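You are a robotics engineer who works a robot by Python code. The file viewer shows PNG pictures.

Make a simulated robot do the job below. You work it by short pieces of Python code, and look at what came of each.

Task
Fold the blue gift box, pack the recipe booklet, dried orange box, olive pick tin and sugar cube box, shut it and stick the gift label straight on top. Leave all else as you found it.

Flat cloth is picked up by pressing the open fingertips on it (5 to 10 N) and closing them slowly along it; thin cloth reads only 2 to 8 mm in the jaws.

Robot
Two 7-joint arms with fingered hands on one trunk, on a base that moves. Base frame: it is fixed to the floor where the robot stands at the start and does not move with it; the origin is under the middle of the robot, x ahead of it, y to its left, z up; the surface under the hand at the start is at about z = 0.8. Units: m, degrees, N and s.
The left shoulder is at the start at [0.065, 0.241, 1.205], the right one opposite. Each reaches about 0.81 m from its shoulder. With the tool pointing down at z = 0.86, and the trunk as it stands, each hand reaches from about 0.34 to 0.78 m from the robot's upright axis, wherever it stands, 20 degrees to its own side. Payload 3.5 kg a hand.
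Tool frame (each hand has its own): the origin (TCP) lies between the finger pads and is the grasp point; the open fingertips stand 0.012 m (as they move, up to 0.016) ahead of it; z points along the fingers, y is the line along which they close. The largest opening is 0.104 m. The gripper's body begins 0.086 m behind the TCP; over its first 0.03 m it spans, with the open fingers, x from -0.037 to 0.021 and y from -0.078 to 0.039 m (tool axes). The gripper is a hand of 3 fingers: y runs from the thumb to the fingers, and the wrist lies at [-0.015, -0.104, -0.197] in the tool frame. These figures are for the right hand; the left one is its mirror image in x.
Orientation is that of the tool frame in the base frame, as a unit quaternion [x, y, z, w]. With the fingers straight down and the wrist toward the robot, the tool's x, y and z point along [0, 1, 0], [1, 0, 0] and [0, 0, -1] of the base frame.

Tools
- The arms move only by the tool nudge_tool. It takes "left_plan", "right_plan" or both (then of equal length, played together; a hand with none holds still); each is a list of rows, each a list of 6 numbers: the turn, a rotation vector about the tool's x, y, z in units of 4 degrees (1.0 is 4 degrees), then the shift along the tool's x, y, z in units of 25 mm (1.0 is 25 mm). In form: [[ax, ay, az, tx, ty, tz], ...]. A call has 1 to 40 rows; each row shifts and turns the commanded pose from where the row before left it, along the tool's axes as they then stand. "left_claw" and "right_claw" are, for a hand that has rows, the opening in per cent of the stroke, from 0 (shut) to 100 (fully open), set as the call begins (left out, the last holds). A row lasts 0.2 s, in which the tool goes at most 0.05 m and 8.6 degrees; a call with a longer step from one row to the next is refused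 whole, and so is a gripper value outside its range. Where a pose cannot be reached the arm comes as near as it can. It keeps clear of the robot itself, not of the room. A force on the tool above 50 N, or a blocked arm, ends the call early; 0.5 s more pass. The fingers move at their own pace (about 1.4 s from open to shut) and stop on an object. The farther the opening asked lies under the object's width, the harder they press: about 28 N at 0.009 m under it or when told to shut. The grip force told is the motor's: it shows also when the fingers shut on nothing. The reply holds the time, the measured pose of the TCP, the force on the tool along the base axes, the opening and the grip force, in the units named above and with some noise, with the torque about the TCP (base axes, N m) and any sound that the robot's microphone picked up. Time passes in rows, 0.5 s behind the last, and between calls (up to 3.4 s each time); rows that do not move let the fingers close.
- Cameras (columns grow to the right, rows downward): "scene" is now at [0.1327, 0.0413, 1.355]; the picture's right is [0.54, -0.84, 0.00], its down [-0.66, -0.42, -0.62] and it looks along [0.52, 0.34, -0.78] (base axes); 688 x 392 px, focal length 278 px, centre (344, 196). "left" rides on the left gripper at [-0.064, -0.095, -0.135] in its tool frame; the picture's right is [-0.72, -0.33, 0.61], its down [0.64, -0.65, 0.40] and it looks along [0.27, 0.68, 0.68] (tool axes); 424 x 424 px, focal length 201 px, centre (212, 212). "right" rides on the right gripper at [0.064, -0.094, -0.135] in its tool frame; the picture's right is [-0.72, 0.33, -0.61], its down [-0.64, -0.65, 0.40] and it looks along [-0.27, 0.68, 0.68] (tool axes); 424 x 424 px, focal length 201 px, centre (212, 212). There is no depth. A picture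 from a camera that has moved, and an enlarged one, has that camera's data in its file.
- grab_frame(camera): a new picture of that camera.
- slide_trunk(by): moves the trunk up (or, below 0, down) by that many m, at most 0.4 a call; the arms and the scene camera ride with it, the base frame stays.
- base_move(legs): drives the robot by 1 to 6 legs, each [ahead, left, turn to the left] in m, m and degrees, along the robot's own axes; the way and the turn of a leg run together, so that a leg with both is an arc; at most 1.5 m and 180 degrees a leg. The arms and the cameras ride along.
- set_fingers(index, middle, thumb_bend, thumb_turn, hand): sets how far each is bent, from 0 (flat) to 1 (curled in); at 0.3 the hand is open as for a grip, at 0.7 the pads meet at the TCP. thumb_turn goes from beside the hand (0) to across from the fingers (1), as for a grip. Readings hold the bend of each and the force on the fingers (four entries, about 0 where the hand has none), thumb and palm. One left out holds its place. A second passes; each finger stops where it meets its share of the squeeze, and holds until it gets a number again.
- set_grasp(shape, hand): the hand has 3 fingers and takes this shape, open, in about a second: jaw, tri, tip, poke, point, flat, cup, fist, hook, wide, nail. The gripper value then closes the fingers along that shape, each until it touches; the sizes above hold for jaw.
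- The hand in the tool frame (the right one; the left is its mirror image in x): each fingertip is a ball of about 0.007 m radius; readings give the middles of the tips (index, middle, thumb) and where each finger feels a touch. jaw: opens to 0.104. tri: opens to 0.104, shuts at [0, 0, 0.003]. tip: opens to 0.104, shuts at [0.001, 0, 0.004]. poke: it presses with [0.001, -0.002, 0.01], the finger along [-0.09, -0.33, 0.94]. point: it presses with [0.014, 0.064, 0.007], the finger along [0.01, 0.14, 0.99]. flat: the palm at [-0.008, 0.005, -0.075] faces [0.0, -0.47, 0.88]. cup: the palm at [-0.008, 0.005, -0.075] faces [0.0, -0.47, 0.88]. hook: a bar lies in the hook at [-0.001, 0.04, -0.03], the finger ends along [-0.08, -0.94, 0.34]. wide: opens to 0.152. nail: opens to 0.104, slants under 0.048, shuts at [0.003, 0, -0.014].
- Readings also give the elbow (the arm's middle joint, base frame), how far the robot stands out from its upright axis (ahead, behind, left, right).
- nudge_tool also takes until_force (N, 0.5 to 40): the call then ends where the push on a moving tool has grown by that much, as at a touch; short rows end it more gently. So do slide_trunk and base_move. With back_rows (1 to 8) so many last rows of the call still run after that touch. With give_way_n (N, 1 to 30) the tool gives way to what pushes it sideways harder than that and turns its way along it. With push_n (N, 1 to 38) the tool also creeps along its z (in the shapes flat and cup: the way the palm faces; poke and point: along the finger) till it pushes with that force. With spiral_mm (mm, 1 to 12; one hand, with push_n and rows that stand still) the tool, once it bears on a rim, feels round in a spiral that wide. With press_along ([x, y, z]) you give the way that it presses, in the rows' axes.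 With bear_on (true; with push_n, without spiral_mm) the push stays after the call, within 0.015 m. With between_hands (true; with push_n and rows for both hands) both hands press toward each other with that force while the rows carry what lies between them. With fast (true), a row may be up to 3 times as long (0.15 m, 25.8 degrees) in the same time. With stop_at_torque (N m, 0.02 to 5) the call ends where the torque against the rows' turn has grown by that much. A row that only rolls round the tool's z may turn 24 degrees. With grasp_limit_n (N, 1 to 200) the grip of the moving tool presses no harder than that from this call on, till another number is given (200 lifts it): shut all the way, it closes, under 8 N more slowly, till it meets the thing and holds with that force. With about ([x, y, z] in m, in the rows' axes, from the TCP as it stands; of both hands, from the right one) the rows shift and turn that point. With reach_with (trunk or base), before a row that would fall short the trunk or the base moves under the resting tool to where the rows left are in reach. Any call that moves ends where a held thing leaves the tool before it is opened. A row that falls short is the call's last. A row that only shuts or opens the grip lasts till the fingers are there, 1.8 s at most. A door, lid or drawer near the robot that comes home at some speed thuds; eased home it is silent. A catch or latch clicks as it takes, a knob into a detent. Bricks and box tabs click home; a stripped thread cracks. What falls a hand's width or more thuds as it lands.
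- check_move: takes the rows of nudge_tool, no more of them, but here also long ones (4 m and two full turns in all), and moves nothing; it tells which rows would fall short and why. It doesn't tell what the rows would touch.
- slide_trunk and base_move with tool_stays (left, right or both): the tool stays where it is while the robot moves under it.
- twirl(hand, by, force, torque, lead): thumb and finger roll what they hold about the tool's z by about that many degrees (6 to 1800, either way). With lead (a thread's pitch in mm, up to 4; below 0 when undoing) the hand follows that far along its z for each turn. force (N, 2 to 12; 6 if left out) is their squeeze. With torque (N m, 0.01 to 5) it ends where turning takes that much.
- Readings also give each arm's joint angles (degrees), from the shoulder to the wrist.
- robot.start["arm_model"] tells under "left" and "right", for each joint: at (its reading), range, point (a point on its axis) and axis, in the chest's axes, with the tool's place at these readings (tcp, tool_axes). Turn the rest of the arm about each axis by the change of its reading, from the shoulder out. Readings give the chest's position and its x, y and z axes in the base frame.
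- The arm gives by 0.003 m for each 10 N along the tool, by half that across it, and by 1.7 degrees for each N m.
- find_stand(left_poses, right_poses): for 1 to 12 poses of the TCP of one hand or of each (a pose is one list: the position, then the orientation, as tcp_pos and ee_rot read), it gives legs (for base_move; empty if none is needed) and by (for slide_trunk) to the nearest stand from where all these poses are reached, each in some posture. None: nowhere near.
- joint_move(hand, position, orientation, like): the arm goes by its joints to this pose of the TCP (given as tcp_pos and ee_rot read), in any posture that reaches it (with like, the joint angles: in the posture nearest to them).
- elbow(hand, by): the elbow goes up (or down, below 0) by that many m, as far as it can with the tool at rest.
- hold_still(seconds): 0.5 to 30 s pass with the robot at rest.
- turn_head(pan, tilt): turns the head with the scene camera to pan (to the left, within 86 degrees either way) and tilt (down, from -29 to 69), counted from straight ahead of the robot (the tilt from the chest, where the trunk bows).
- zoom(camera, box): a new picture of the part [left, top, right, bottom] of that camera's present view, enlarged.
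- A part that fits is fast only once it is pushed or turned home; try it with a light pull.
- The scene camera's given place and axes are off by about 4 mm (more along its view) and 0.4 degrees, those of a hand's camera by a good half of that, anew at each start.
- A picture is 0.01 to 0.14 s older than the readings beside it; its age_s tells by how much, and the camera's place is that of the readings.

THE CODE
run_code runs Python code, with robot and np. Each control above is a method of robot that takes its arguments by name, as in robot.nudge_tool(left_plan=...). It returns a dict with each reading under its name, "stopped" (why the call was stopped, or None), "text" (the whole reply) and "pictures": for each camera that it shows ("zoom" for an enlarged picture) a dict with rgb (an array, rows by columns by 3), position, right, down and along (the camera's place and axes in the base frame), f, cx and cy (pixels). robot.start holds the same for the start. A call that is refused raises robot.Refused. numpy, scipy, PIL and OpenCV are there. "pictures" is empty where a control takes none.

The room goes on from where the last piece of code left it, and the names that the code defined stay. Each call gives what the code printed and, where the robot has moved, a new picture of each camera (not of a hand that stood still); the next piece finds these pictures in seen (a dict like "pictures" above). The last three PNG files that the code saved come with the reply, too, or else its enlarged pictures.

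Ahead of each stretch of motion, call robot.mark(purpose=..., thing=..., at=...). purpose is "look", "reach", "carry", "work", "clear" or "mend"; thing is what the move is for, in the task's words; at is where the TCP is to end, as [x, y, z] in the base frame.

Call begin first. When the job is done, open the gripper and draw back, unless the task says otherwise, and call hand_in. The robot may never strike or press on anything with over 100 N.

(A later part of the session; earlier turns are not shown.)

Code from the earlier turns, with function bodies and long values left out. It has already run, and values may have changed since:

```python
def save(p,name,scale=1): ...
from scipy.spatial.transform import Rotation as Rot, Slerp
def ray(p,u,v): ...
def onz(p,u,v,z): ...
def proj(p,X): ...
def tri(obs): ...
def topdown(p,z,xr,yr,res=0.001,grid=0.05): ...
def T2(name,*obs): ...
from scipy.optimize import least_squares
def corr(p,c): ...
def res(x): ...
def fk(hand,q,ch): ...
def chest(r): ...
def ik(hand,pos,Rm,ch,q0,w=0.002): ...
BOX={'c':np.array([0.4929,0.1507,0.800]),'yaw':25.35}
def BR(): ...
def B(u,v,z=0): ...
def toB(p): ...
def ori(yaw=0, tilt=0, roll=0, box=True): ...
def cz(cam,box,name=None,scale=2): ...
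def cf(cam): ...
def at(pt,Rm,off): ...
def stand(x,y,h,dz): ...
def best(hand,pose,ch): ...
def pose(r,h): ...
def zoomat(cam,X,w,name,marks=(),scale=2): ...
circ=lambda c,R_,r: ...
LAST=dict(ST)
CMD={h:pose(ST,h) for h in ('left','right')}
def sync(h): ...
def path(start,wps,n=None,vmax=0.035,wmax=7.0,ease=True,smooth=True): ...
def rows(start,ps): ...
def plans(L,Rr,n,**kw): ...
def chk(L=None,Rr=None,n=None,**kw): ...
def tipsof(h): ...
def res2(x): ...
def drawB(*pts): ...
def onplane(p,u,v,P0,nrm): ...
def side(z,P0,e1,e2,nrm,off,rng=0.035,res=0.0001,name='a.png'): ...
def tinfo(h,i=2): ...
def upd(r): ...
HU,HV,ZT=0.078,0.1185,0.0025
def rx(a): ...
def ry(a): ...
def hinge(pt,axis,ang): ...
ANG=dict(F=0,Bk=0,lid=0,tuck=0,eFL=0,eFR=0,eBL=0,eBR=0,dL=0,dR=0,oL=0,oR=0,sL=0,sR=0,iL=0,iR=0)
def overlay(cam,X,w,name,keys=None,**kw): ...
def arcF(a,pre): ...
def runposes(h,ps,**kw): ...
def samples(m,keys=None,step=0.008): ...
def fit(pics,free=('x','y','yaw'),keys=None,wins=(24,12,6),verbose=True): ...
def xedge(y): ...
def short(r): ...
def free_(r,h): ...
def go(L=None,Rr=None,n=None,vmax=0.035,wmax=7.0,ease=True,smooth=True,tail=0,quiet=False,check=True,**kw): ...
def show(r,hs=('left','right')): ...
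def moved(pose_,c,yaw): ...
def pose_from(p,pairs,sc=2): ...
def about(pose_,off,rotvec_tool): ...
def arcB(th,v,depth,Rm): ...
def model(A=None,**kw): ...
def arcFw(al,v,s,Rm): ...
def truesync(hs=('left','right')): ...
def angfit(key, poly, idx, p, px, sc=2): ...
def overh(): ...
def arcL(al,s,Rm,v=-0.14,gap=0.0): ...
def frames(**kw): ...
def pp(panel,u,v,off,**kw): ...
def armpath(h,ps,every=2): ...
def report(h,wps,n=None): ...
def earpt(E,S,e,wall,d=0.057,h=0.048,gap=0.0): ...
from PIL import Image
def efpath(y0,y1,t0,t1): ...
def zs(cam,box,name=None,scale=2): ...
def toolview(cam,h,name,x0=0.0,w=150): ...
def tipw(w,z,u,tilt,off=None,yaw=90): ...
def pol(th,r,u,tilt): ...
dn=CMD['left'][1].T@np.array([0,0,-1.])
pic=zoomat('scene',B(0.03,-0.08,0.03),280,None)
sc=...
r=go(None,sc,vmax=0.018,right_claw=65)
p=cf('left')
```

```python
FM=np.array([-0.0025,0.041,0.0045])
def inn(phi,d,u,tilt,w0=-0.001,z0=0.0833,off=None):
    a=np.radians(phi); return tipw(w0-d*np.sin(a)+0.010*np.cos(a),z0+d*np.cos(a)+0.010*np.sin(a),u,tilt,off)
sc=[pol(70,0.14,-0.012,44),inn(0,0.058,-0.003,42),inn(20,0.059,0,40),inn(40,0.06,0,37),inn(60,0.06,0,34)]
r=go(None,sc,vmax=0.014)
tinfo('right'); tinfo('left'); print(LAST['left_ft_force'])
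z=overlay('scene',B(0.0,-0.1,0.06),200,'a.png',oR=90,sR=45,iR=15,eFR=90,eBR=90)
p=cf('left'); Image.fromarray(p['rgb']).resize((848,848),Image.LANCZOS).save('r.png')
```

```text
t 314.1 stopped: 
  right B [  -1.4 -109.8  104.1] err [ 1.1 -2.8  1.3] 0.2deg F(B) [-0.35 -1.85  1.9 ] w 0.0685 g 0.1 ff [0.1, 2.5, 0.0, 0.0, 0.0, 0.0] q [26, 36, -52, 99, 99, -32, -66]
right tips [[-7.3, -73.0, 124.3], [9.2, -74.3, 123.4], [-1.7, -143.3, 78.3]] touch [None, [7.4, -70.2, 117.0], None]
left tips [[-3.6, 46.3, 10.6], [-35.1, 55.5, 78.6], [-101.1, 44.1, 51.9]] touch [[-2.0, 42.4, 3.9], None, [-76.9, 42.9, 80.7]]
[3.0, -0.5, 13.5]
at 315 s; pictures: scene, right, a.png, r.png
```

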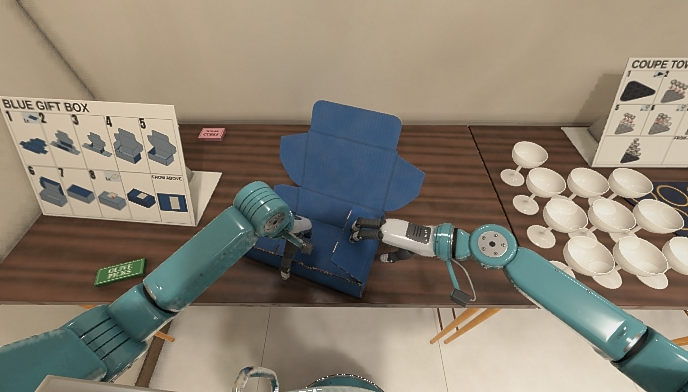

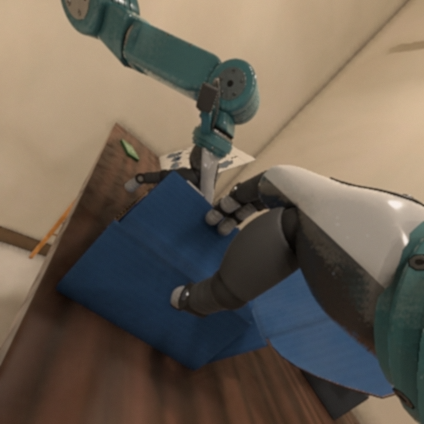

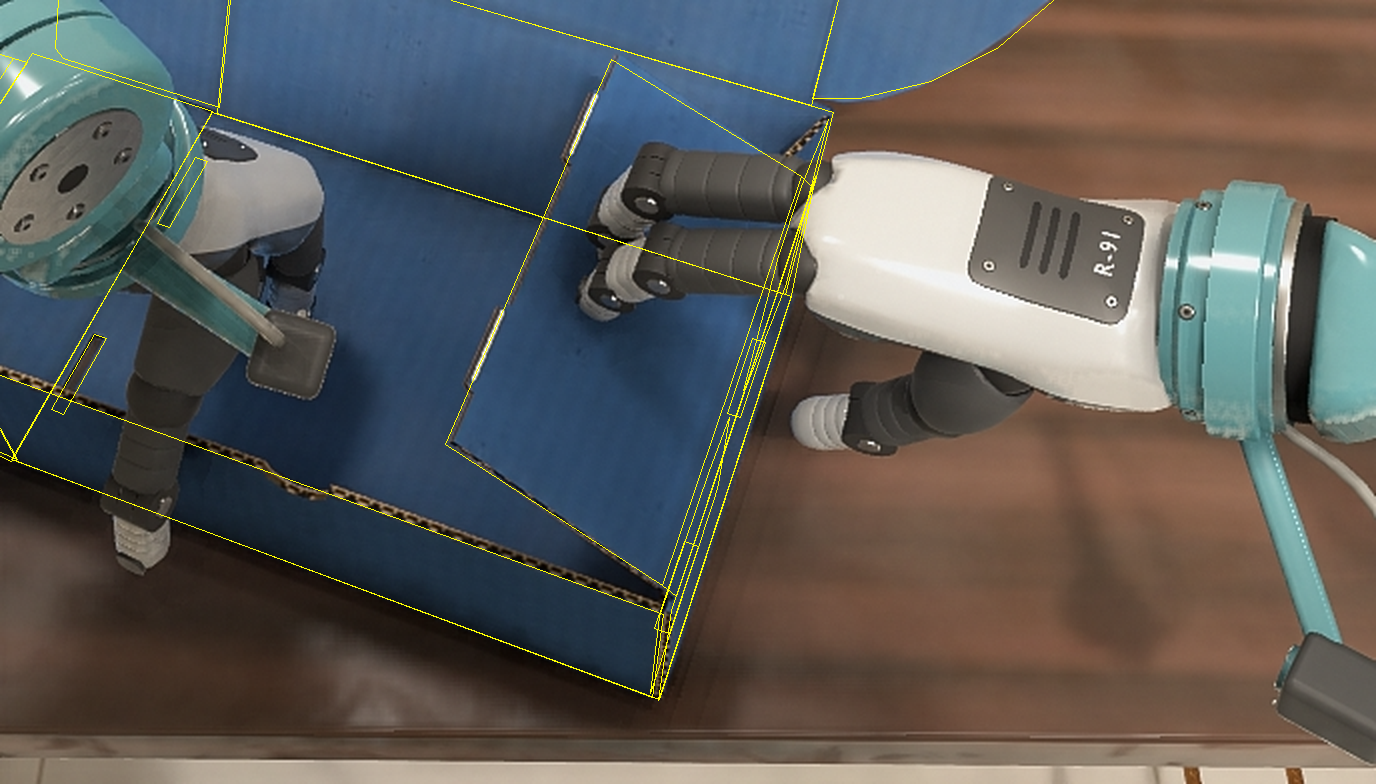

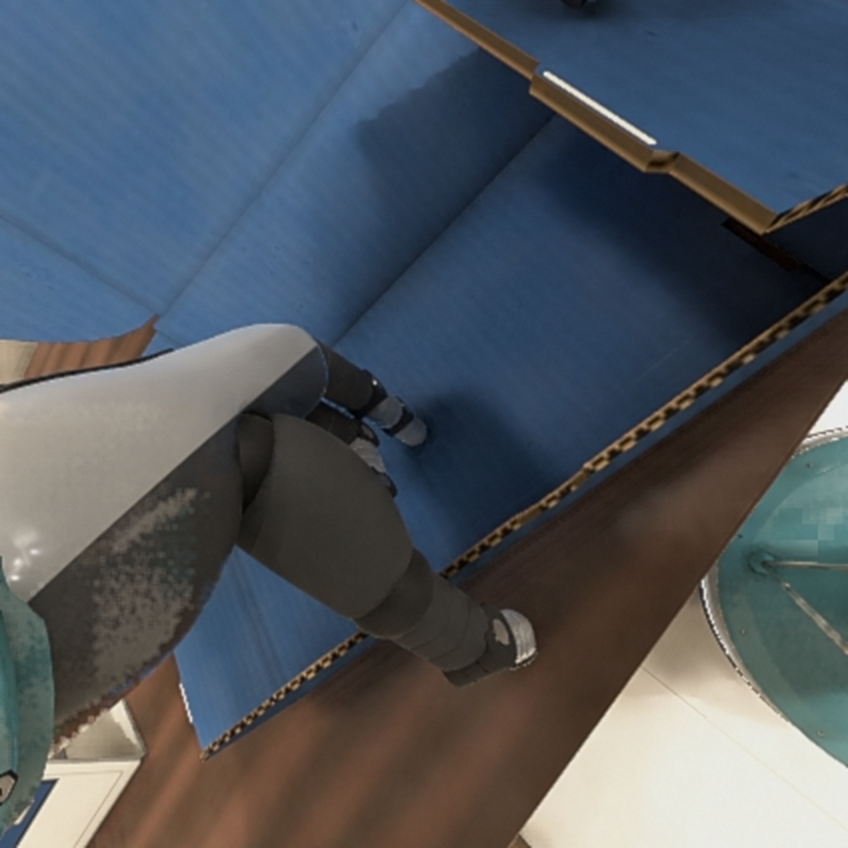

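```python
ANG.update(oR=90,sR=45,iR=15,eFR=90,eBR=100)
truesync()
print(toB(CMD['left'][0]),toB(CMD['right'][0]))
IO=np.array([0.0003,0.06,0.0016])
def hookD(al,Rm,v=0.15,gap=0.0,dz=-0.015,s=0.2074):
    a=np.radians(al); return at(B(HU+s*np.cos(a)+0.011+gap,v,ZT+s*np.sin(a)+dz),Rm,IO)
Rh=ori(-8,-16)
Lw=[(B(-0.053,0.048,0.055),ori(0,-22)),(B(-0.045,0.07,0.115),ori(-2,-21)),(B(0.03,0.145,0.2),ori(-6,-18)),hookD(62.5,Rh,v=0.172,gap=-0.008,dz=0.022),hookD(62.5,Rh,v=0.16,gap=0.014,dz=0.002),hookD(62.5,Rh,gap=0.006)]
Lp=[hookD(a,Rh) for a in (64,72,80,87,92.5)]
chk(Lw+Lp,None); report('left',Lw+Lp)
print(robot.start['arm_model']['left'])
```

```text
[-0.05272065  0.04587756  0.0257788 ] [-0.00307703 -0.10901042  0.10310044]
every row is in reach
left fingertips at the last pose, as now bent (base frame): [[0.53, 0.218, 0.995], [0.5, 0.242, 1.059], [0.438, 0.254, 1.027]]
[ 27  27 -38 112  30 -97  29] elbow [0.17 0.36 1.04] wrist [0.37 0.18 1.12] 0
[ 39  34 -37 111  43 -99  26] elbow [0.21 0.4  1.09] wrist [0.41 0.22 1.18] 0
[ 53  35 -40  95  51 -95  16] elbow [0.26 0.4  1.13] wrist [0.48 0.25 1.23] 0
[ 67  26 -44  68  52 -87   3] elbow [0.3  0.36 1.17] wrist [0.56 0.26 1.24] 0
[ 61  32 -46  82  53 -87  11] elbow [0.28 0.38 1.15] wrist [0.52 0.25 1.22] 0
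[ 56  44 -47 102  58 -88  20] elbow [0.24 0.43 1.16] wrist [0.45 0.27 1.23] 0
{'at': [-23.31, 48.31, 52.23, 143.81, 64.88, -90.23, 17.0], 'range': [[-66.0, 170.0], [-23.0, 147.0], [-147.0, 147.0], [2.0, 144.0], [-164.0, 164.0], [-115.0, 115.0], [-172.0, 172.0]], 'point': [[0.02, 0.1735, 0.0], [0.02, 0.2405, 0.0], [-0.0038, 0.3081, -0.0553], [-0.0365, 0.4809, -0.1756], [0.0383, 0.4797, -0.1193], [0.1675, 0.4243, 0.0075], [0.2058, 0.4243, -0.0319]], 'axis': [[0.0, -1.0, 0.0], [0.9184, 0.0, -0.3957], [0.2632, -0.7468, 0.6108], [0.5449, -0.4074, -0.7329], [-0.6825, 0.2923, -0.6699], [-0.2098, -0.9563, -0.2036], [-0.6974, 0.0004, 0.7167]], 'slides': [False, False, False, False, False, False, False], 'tcp': [0.2959, 0.4091, -0.1751], 'tool_axes': [[0.0003, 1.0, -0.0003], [0.9921, -0.0002, 0.1256], [0.1256, -0.0004, -0.9921]]}
at 318 s; pictures: scene
```

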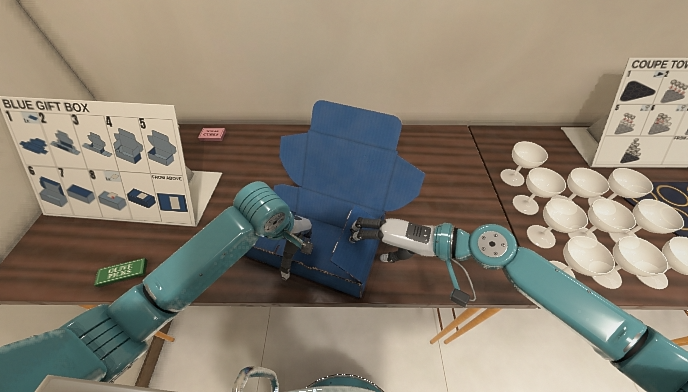

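```python
def play(L=None,Rr=None,quiet=False,check=True,**kw):
    pl={h:list(w) for h,w in (('left',L),('right',Rr)) if w is not None}
    n=max(len(w) for w in pl.values())
    for h in pl: pl[h]+= [pl[h][-1]]*(n-len(pl[h]))
    a={h+'_plan':rows(CMD[h],ps) for h,ps in pl.items()}
    if check:
        c=robot.check_move(**a)
        if 'every row is in reach' not in c['text']: raise RuntimeError(c['text'][:700])
    r=upd(robot.nudge_tool(**a,**kw))
    for h,ps in pl.items(): CMD[h]=ps[-1]
    if not quiet: show(r,list(pl))
    for h in pl:
        if r['stopped'] or short(r) or 'push_n' in kw or 'give_way_n' in kw: sync(h)
    snd=[l for l in r['text'].split('\n') if 'sound' in l.lower() or 'click' in l.lower() or 'heard' in l.lower()]
    if snd: print(snd)
    if short(r): raise RuntimeError('fell short')
    return r
Lps=[CMD['left']]*2+path(CMD['left'],Lw,vmax=0.028)
Rps=path(CMD['right'],[inn(70,0.06,0,32)],3)
robot.mark(purpose='reach',thing='blue gift box: left dust flap, to hold the back wall upright',at=[float(x) for x in Lw[-1][0]])
r=play(Lps,Rps,left_claw=100)
tinfo('right'); tinfo('left')
z=overlay('scene',B(0.04,0.0,0.08),320,'a.png',sR=52,iR=18,F=80)
p=cf('left'); Image.fromarray(p['rgb']).resize((848,848),Image.LANCZOS).save('r.png')
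```

```text
t 322.3 stopped: 
  left B [132.5 159.2 189.5] err [-1.5  1.5 -0. ] 0.3deg F(B) [-0.12 -0.34 -0.2 ] w 0.0932 g 0.0 ff [0.0, 0.0, 0.0, 0.0, 0.0, 0.1] q [59, 17, -30, 66, 37, -89, -3]
  right B [  -2.2 -100.8   96.7] err [0.3 0.9 1.4] 0.1deg F(B) [1.84 0.06 1.3 ] w 0.0684 g 0.0 ff [0.1, 2.2, 0.0, 0.1, 0.1, 0.0] q [28, 34, -54, 98, 95, -32, -62]
right tips [[-7.7, -63.4, 115.2], [9.1, -64.4, 116.2], [-2.6, -135.2, 72.1]] touch [None, [8.7, -61.0, 108.0], None]
left tips [[186.8, 151.3, 172.0], [142.8, 166.9, 236.0], [75.6, 166.7, 204.7]] touch None
at 324 s; pictures: scene, right, left, a.png, r.png
```

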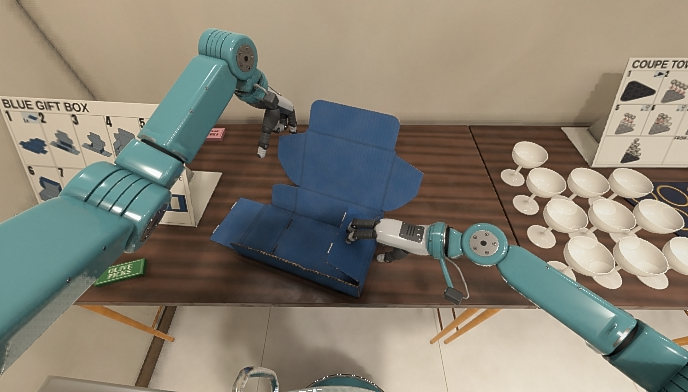

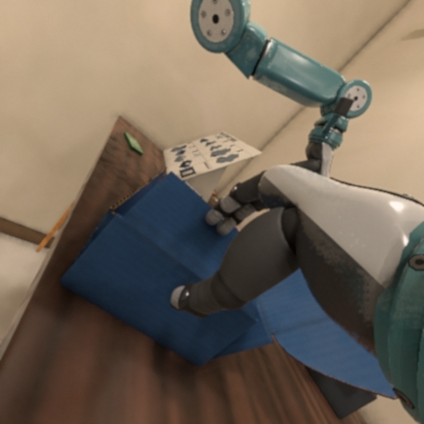

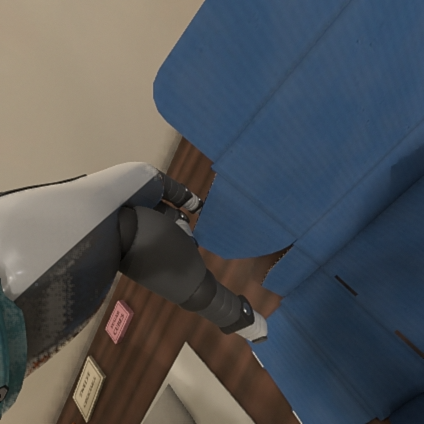

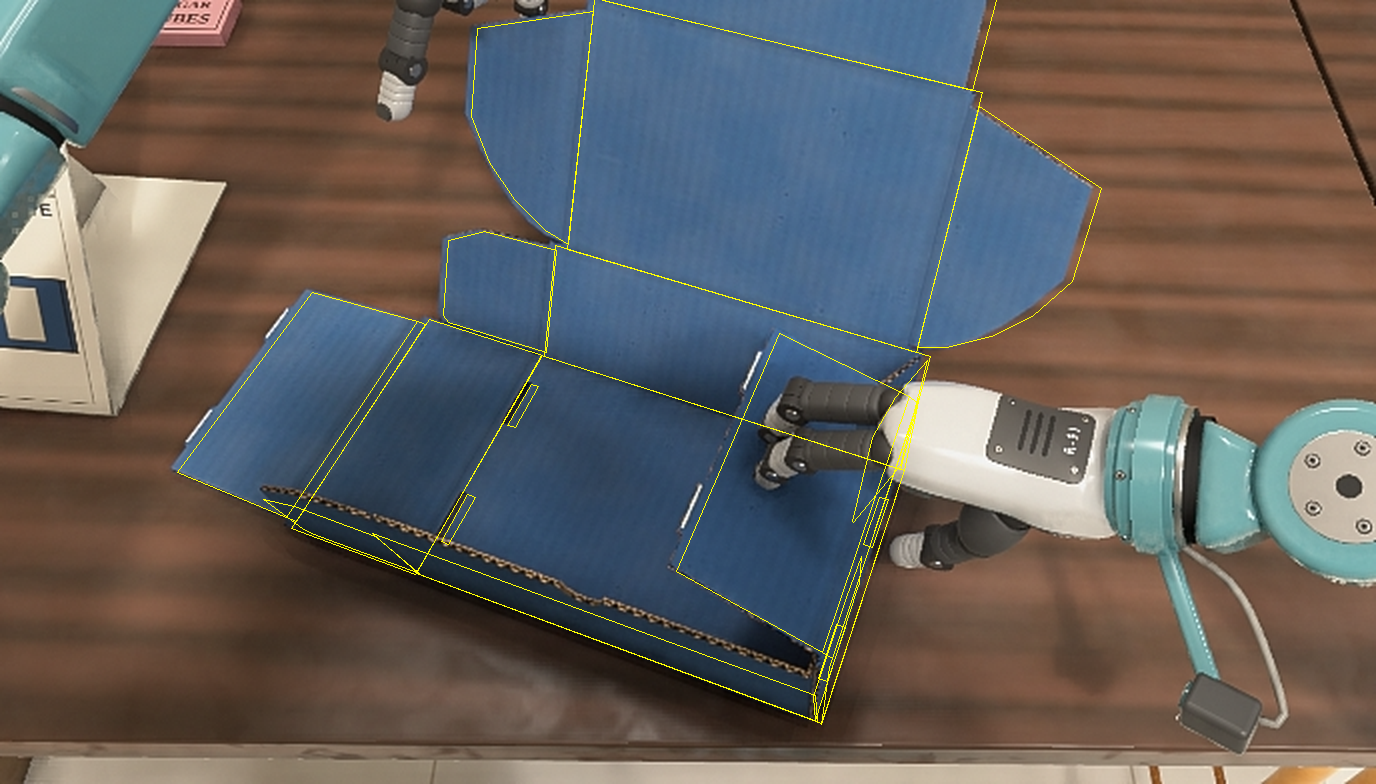

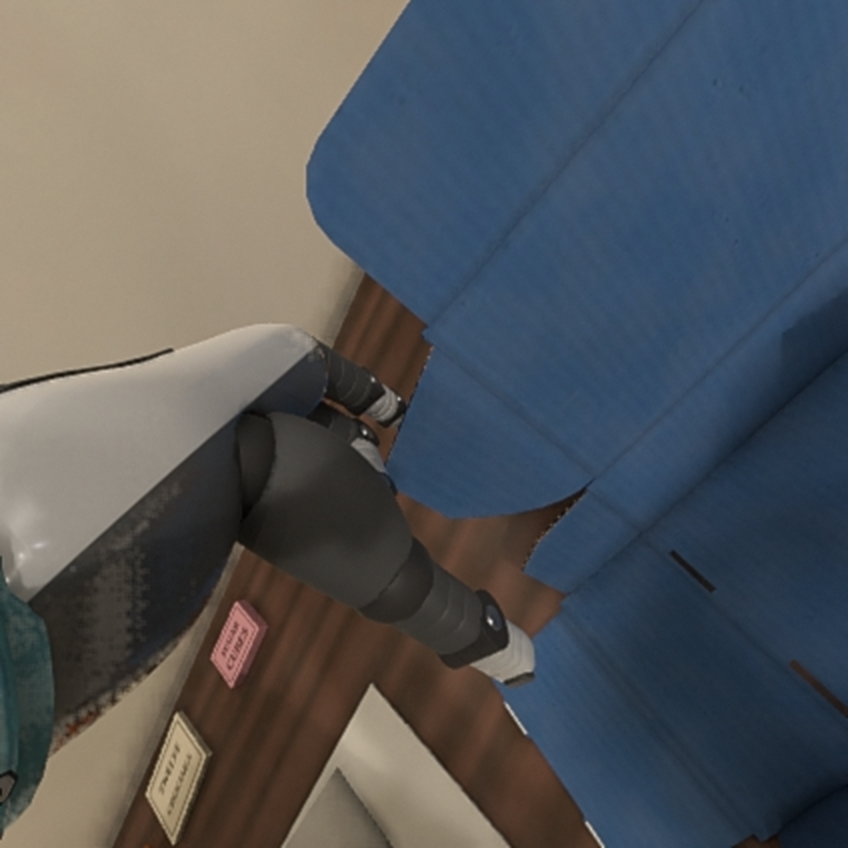

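```python
ITEMS1=cz('left',[30,270,184,424],'a.png')
for px in [(118,322),(90,388),(75,423)]: print(np.round(onz(cf('left'),*px,0.81),3))
pic=zoomat('scene',B(0.03,0.05,0.03),300,None)
fit([pic],free=('x','y','yaw','Bk','F'),keys=['oL','iL','dL','dR','eBL','eFL'],wins=(10,6))
```

```text
[0.817 0.533 0.81 ]
[0.798 0.701 0.81 ]
[0.788 0.79  0.81 ]
{'x': np.float64(427.6), 'y': np.float64(94.3), 'yaw': np.float64(-14.7), 'Bk': np.float64(62.5), 'F': np.float64(83.3)} n 57 med 0.45
at 327 s; pictures: a.png
```

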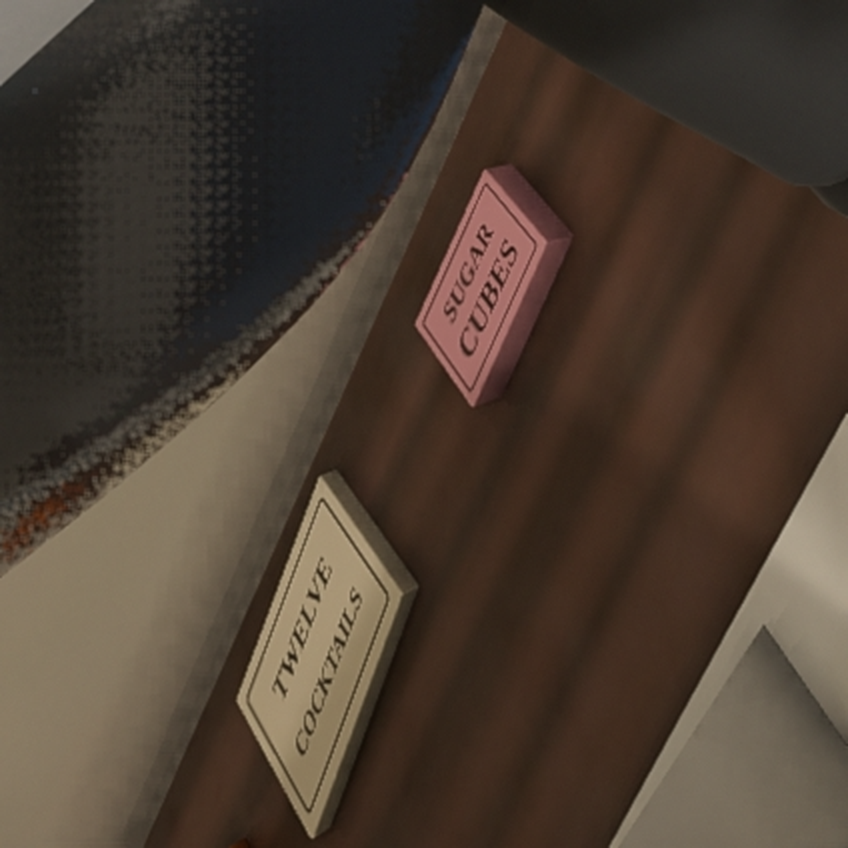

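```python
Lp=[hookD(a,Rh,v=0.147) for a in (64,72,80,87,92.5)]
robot.mark(purpose='work',thing='blue gift box: back wall upright',at=[float(x) for x in Lp[-1][0]])
r=go(Lp,None,vmax=0.014)
tinfo('right'); tinfo('left')
ANG.update(Bk=89,lid=2.5,sR=50,iR=15,eBR=90)
pic=zoomat('scene',B(0.03,0.0,0.08),330,None)
fit([pic],free=('x','y','yaw','Bk','F'),keys=['oL','iL','dL','dR','eBL','eFL'],wins=(14,8,6))
z=overlay('scene',B(0.04,0.0,0.08),330,'a.png')
p=cf('right'); Image.fromarray(p['rgb']).resize((848,848),Image.LANCZOS).save('r.png')
```

```text
t 329.7 stopped: 
  left B [ 23.2 155.4 212.6] err [ 0.   1.1 -0.2] 0.2deg F(B) [ 1.11  0.5  -0.6 ] w 0.0922 g 0.0 ff [0.5, 0.1, 0.0, 0.1, 0.1, 0.0] q [43, 29, -23, 102, 42, -104, 8]
right tips [[-8.0, -68.9, 114.1], [8.3, -69.3, 114.6], [-2.5, -140.7, 71.0]] touch [None, [6.8, -64.6, 107.2], None]
left tips [[77.6, 147.8, 195.0], [33.5, 163.2, 259.1], [-33.8, 162.7, 227.8]] touch [[71.3, 147.7, 194.4], None, None]
{'x': np.float64(427.4), 'y': np.float64(94.8), 'yaw': np.float64(-14.1), 'Bk': np.float64(91.5), 'F': np.float64(83.4)} n 68 med 0.55
at 333 s; pictures: scene, left, a.png, r.png
```

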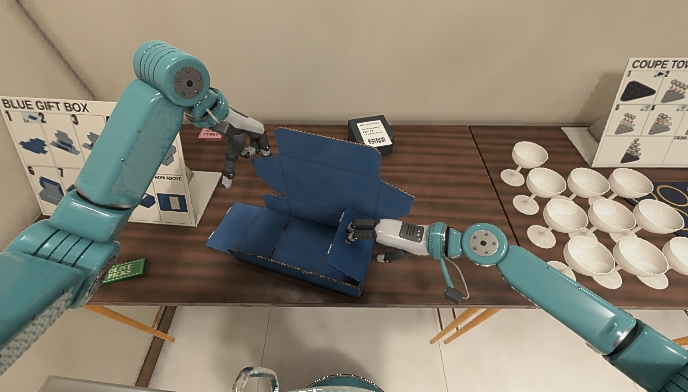

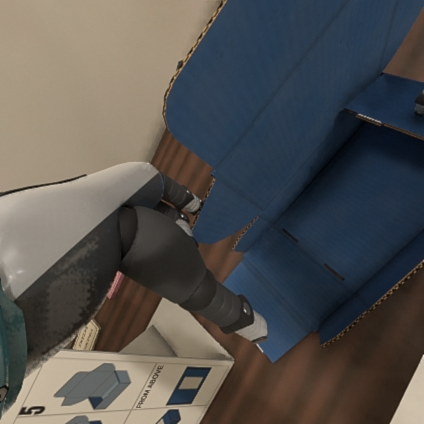

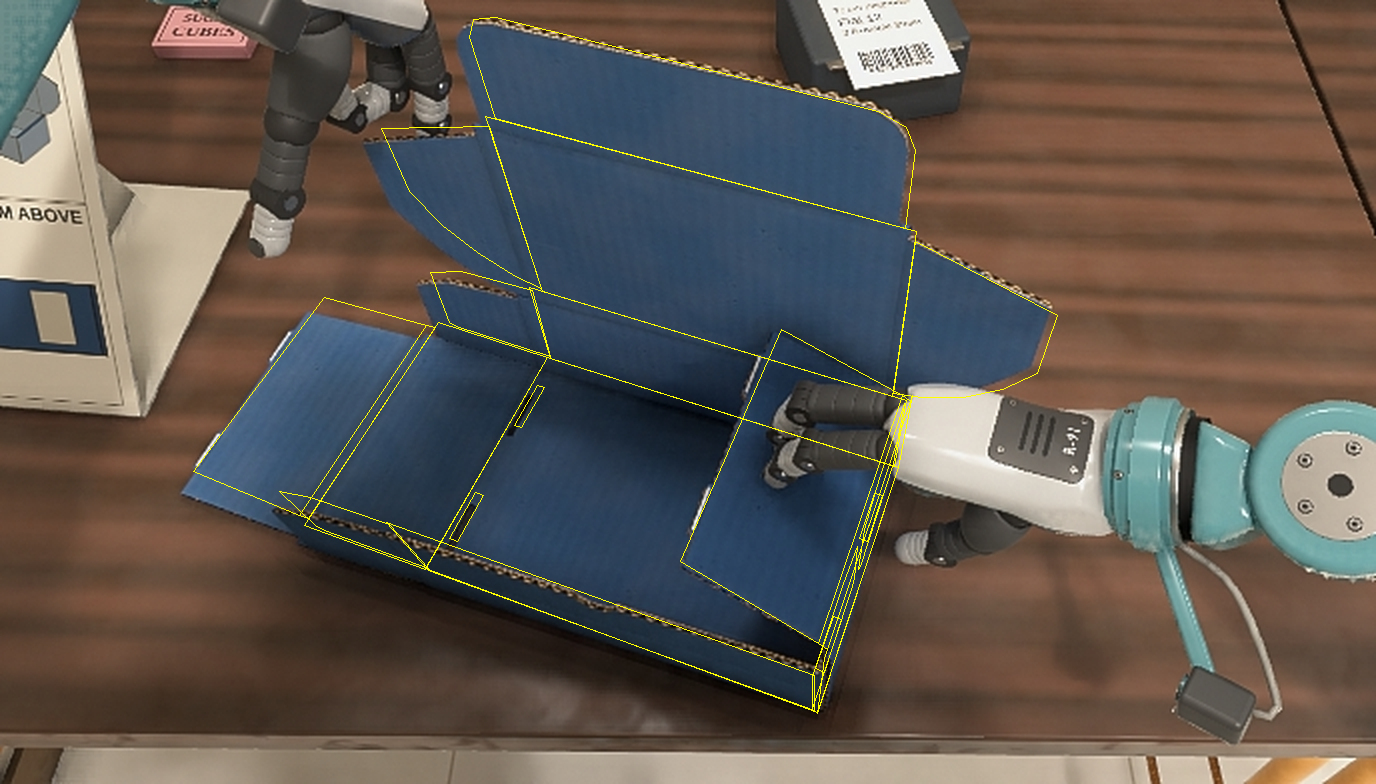

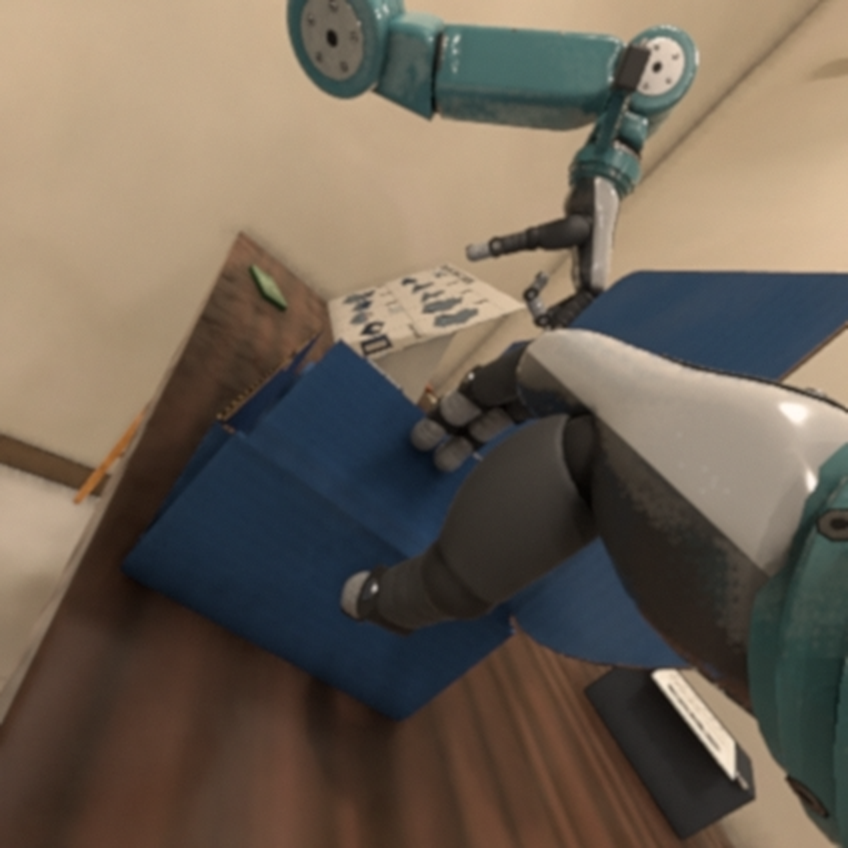

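```python
pose_from(z,[((-.071,.2826),(181,492)),((.071,.2826),(309,313)),((-.0785,-.119),(815,709))])
print(BOX)
ANG.update(Bk=88)
fit([pic],free=('x','y','yaw','Bk','F'),keys=['oL','iL','dL','dR','eBL','eFL','oR'],wins=(8,6))
z=overlay('scene',B(0.04,0.0,0.08),330,'a.png')
tinfo('right'); tinfo('left')
zoomat('left',B(0.04,-0.11,0.04),120,'r.png',[model()[k] for k in ['eBR','Bk','base','iR']])
```

```text
{'c': array([0.42435921, 0.09804199, 0.8       ]), 'yaw': np.float64(-11.971645452090025)}
{'x': np.float64(428.1), 'y': np.float64(93.4), 'yaw': np.float64(-13.8), 'Bk': np.float64(91.9), 'F': np.float64(83.1)} n 82 med 0.59
right tips [[-9.8, -68.0, 114.1], [6.5, -68.7, 114.6], [-5.4, -139.9, 71.0]] touch [None, [5.1, -63.9, 107.2], None]
left tips [[79.0, 147.4, 195.0], [35.1, 163.5, 259.1], [-32.1, 163.9, 227.8]] touch [[72.7, 147.3, 194.4], None, None]
at 333 s; pictures: a.png, r.png
```

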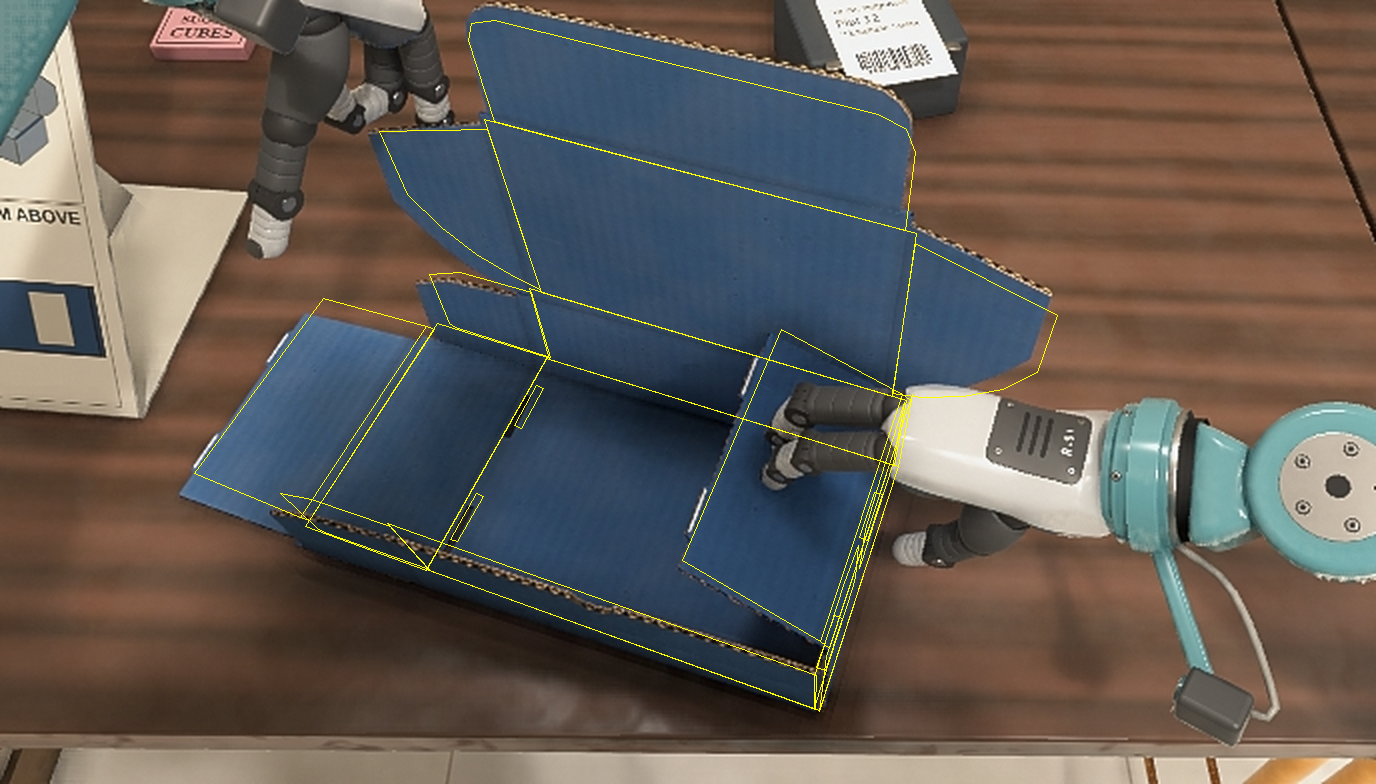

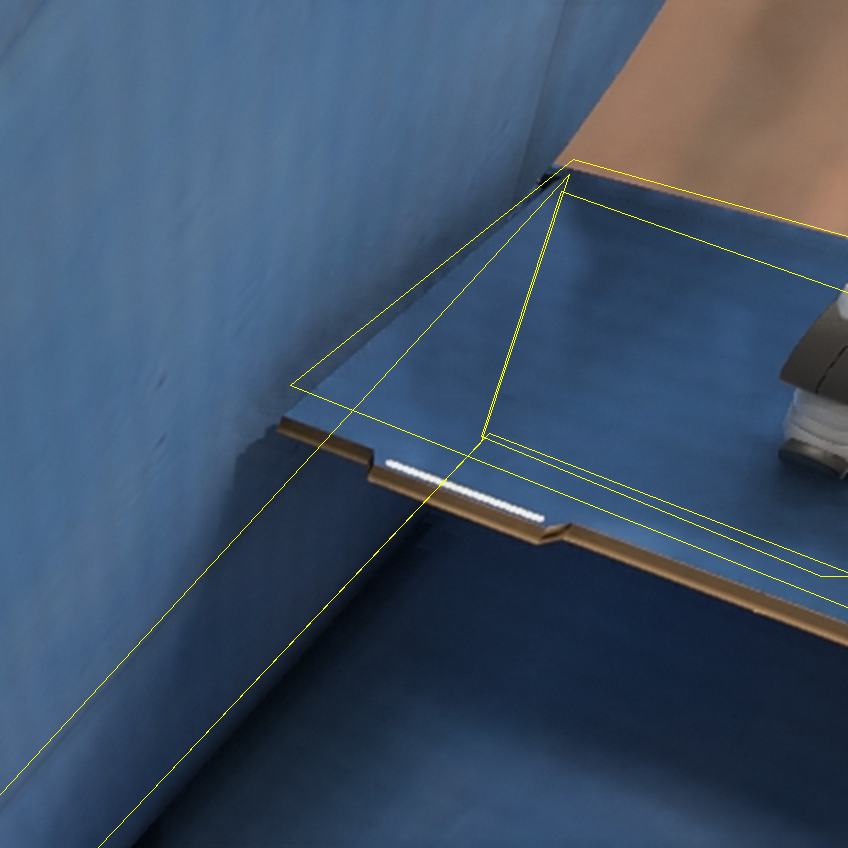

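```python
z=zoomat('scene',B(0.04,0.0,0.08),330,'a.png'); Z1=z
```

```text
at 333 s; pictures: a.png
```

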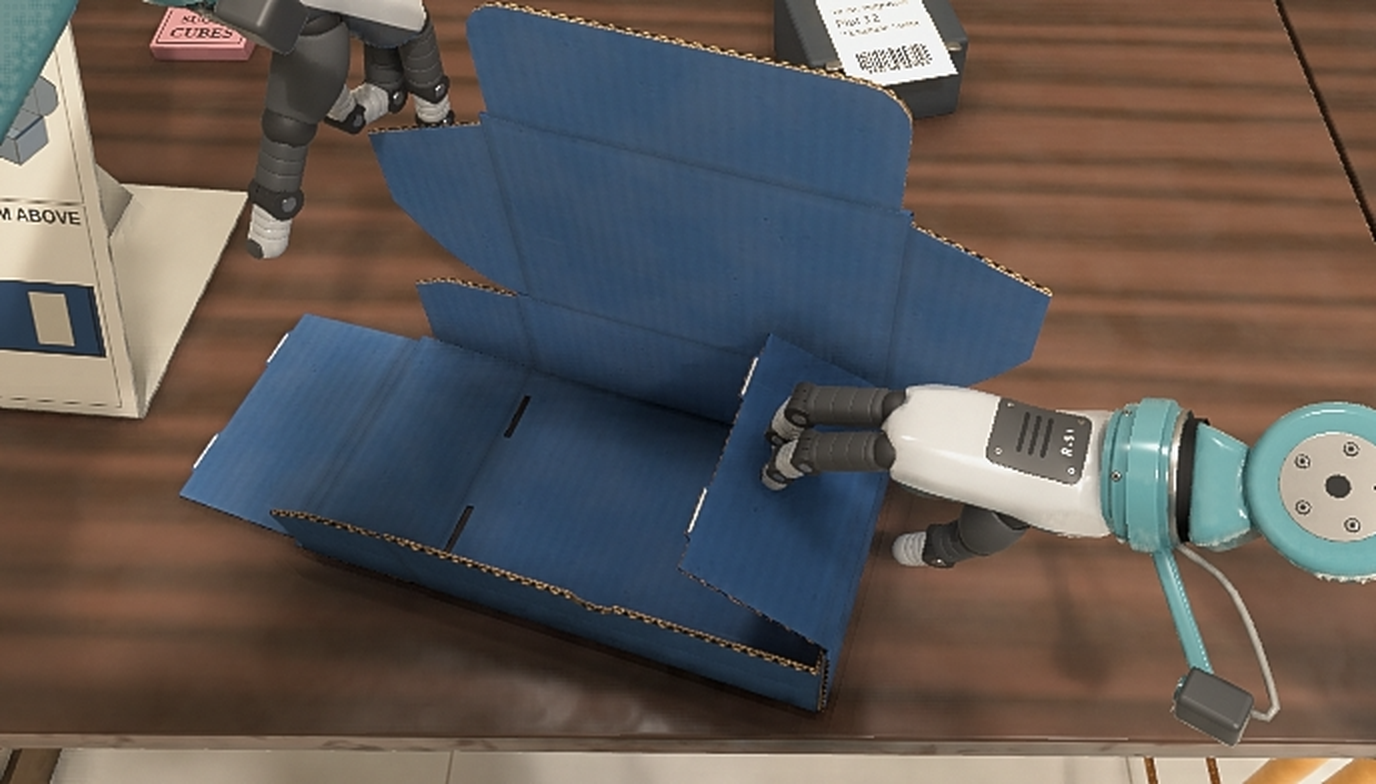

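```python
def ptfit(obs,free,tiltfree=False,sc=2,prior=0.02):
    """obs: list of (pic,panel,u,v,off,(px,py))"""
    x0=np.array([BOX['c'][0]*1000 if n=='x' else BOX['c'][1]*1000 if n=='y' else BOX['yaw'] if n=='yaw' else ANG[n] for n in free]+([0,0,0] if tiltfree else []),float)
    def setp(x):
        for n,v in zip(free,x):
            if n=='x': BOX['c'][0]=v/1000
            elif n=='y': BOX['c'][1]=v/1000
            elif n=='yaw': BOX['yaw']=v
            else: ANG[n]=v
    def f(x):
        setp(x); T=frames(); T['base']=np.eye(4); out=[]
        for p,pan,u,v,off,px in obs:
            q=(T[pan]@np.array([u,v,ZT-off,1]))[:3]
            if tiltfree: q=Rot.from_euler('xy',x[-3:-1],degrees=True).apply(q)+[0,0,x[-1]/1000]
            out+=list(proj(p,B(*q))*sc-np.array(px))
        return np.r_[out,(x-x0)*prior]
    s=least_squares(f,x0,loss='soft_l1',f_scale=2); setp(s.x)
    print(dict(zip(list(free)+(['roll','pitch','dz'] if tiltfree else []),np.round(s.x,1).tolist())),'res',np.round(s.fun[:2*len(obs)]).astype(int).tolist())
ob=[(Z1,'iL',-.071,.2826,0,(180,495)),(Z1,'iL',.071,.2826,0,(305,314)),(Z1,'oL',.0785,.1993,0,(423,336)),(Z1,'base',.0565,.1125,0,(528,397)),(Z1,'base',.025,.1125,0,(507,436)),(Z1,'base',-.025,.1125,0,(470,507)),(Z1,'base',-.081,-.1195,0.001,(820,711)),
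(Z1,'dL',.275,.178,0,(370,133)),(Z1,'dR',.275,-.178,0,(1051,296)),(Z1,'lid',.3085,-.1083,0,(913,214)),(Z1,'lid',.3085,.1083,0,(482,114)),(Z1,'eFL',-.1383,.1888,0,(273,513)),(Z1,'iR',.071,-.2826,0.003,(772,334)),(Z1,'iR',-.071,-.2826,0.003,(681,567)),(Z1,'F',-.156,-.1164,0,(820,668))]
ptfit(ob,('x','y','yaw','Bk','F','sR'),True)
ptfit(ob,('x','y','yaw','Bk','F','sR'),False)
tinfo('right'); tinfo('left')
```

```text
{'x': 426.7, 'y': 97.3, 'yaw': -11.3, 'Bk': 89.1, 'F': 84.4, 'sR': 54.0, 'roll': 0.4, 'pitch': 0.0, 'dz': -3.8} res [0, 0, -1, 0, -2, 0, 0, -1, 0, 1, 2, -1, 1, 4, 2, -1, -1, -1, 0, 1, -1, 1, 1, -3, -3, -1, 1, 0, 0, 2]
{'x': 424.2, 'y': 96.3, 'yaw': -11.7, 'Bk': 89.3, 'F': 85.5, 'sR': 53.1} res [0, 0, 1, 0, -1, 0, 1, -1, 1, 1, 2, 0, 2, 7, 0, -1, 1, -1, -1, 1, -4, 0, 0, -4, -1, -2, 0, 0, 1, 2]
right tips [[-7.9, -69.7, 114.1], [8.3, -70.9, 114.6], [-6.2, -141.6, 71.0]] touch [None, [7.1, -66.1, 107.2], None]
left tips [[88.9, 142.3, 195.0], [45.7, 160.0, 259.1], [-21.5, 163.0, 227.8]] touch [[82.6, 142.5, 194.4], None, None]
at 333 s; pictures: none, as the robot has not moved
```

```python
sc=[inn(85,0.06,0,27),inn(100,0.06,0,21),inn(115,0.06,0,17),inn(128,0.06,0,14)]
robot.mark(purpose='work',thing='blue gift box: right inner wall',at=[float(x) for x in sc[-1][0]])
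r=go(None,sc,vmax=0.013)
tinfo('right'); tinfo('left')
ANG.update(sR=90,iR=38)
z=overlay('scene',B(0.0,-0.08,0.06),200,'a.png',keys=['oR','sR','iR','base','F','Bk'])
zoomat('left',B(0.0,-0.09,0.04),150,'r.png')
p=cf('right'); Image.fromarray(p['rgb']).resize((848,848),Image.LANCZOS).save('b.png')
```

```text
t 334.2 stopped: 
  right B [  -3.3 -102.8   50.5] err [-0.8  2.1  1.8] 0.6deg F(B) [0.19 1.06 2.  ] w 0.0688 g 0.1 ff [1.2, 1.0, 0.0, 0.0, 0.0, 0.1] q [38, 30, -65, 93, 73, -39, -39]
right tips [[-9.0, -61.6, 57.0], [8.4, -61.6, 56.2], [-3.5, -143.0, 37.3]] touch [[-8.8, -65.7, 52.8], [8.1, -65.0, 52.7], None]
left tips [[88.0, 143.1, 194.3], [45.9, 159.8, 259.1], [-21.2, 162.8, 227.8]] touch None
at 336 s; pictures: scene, right, a.png, r.png, b.png
```

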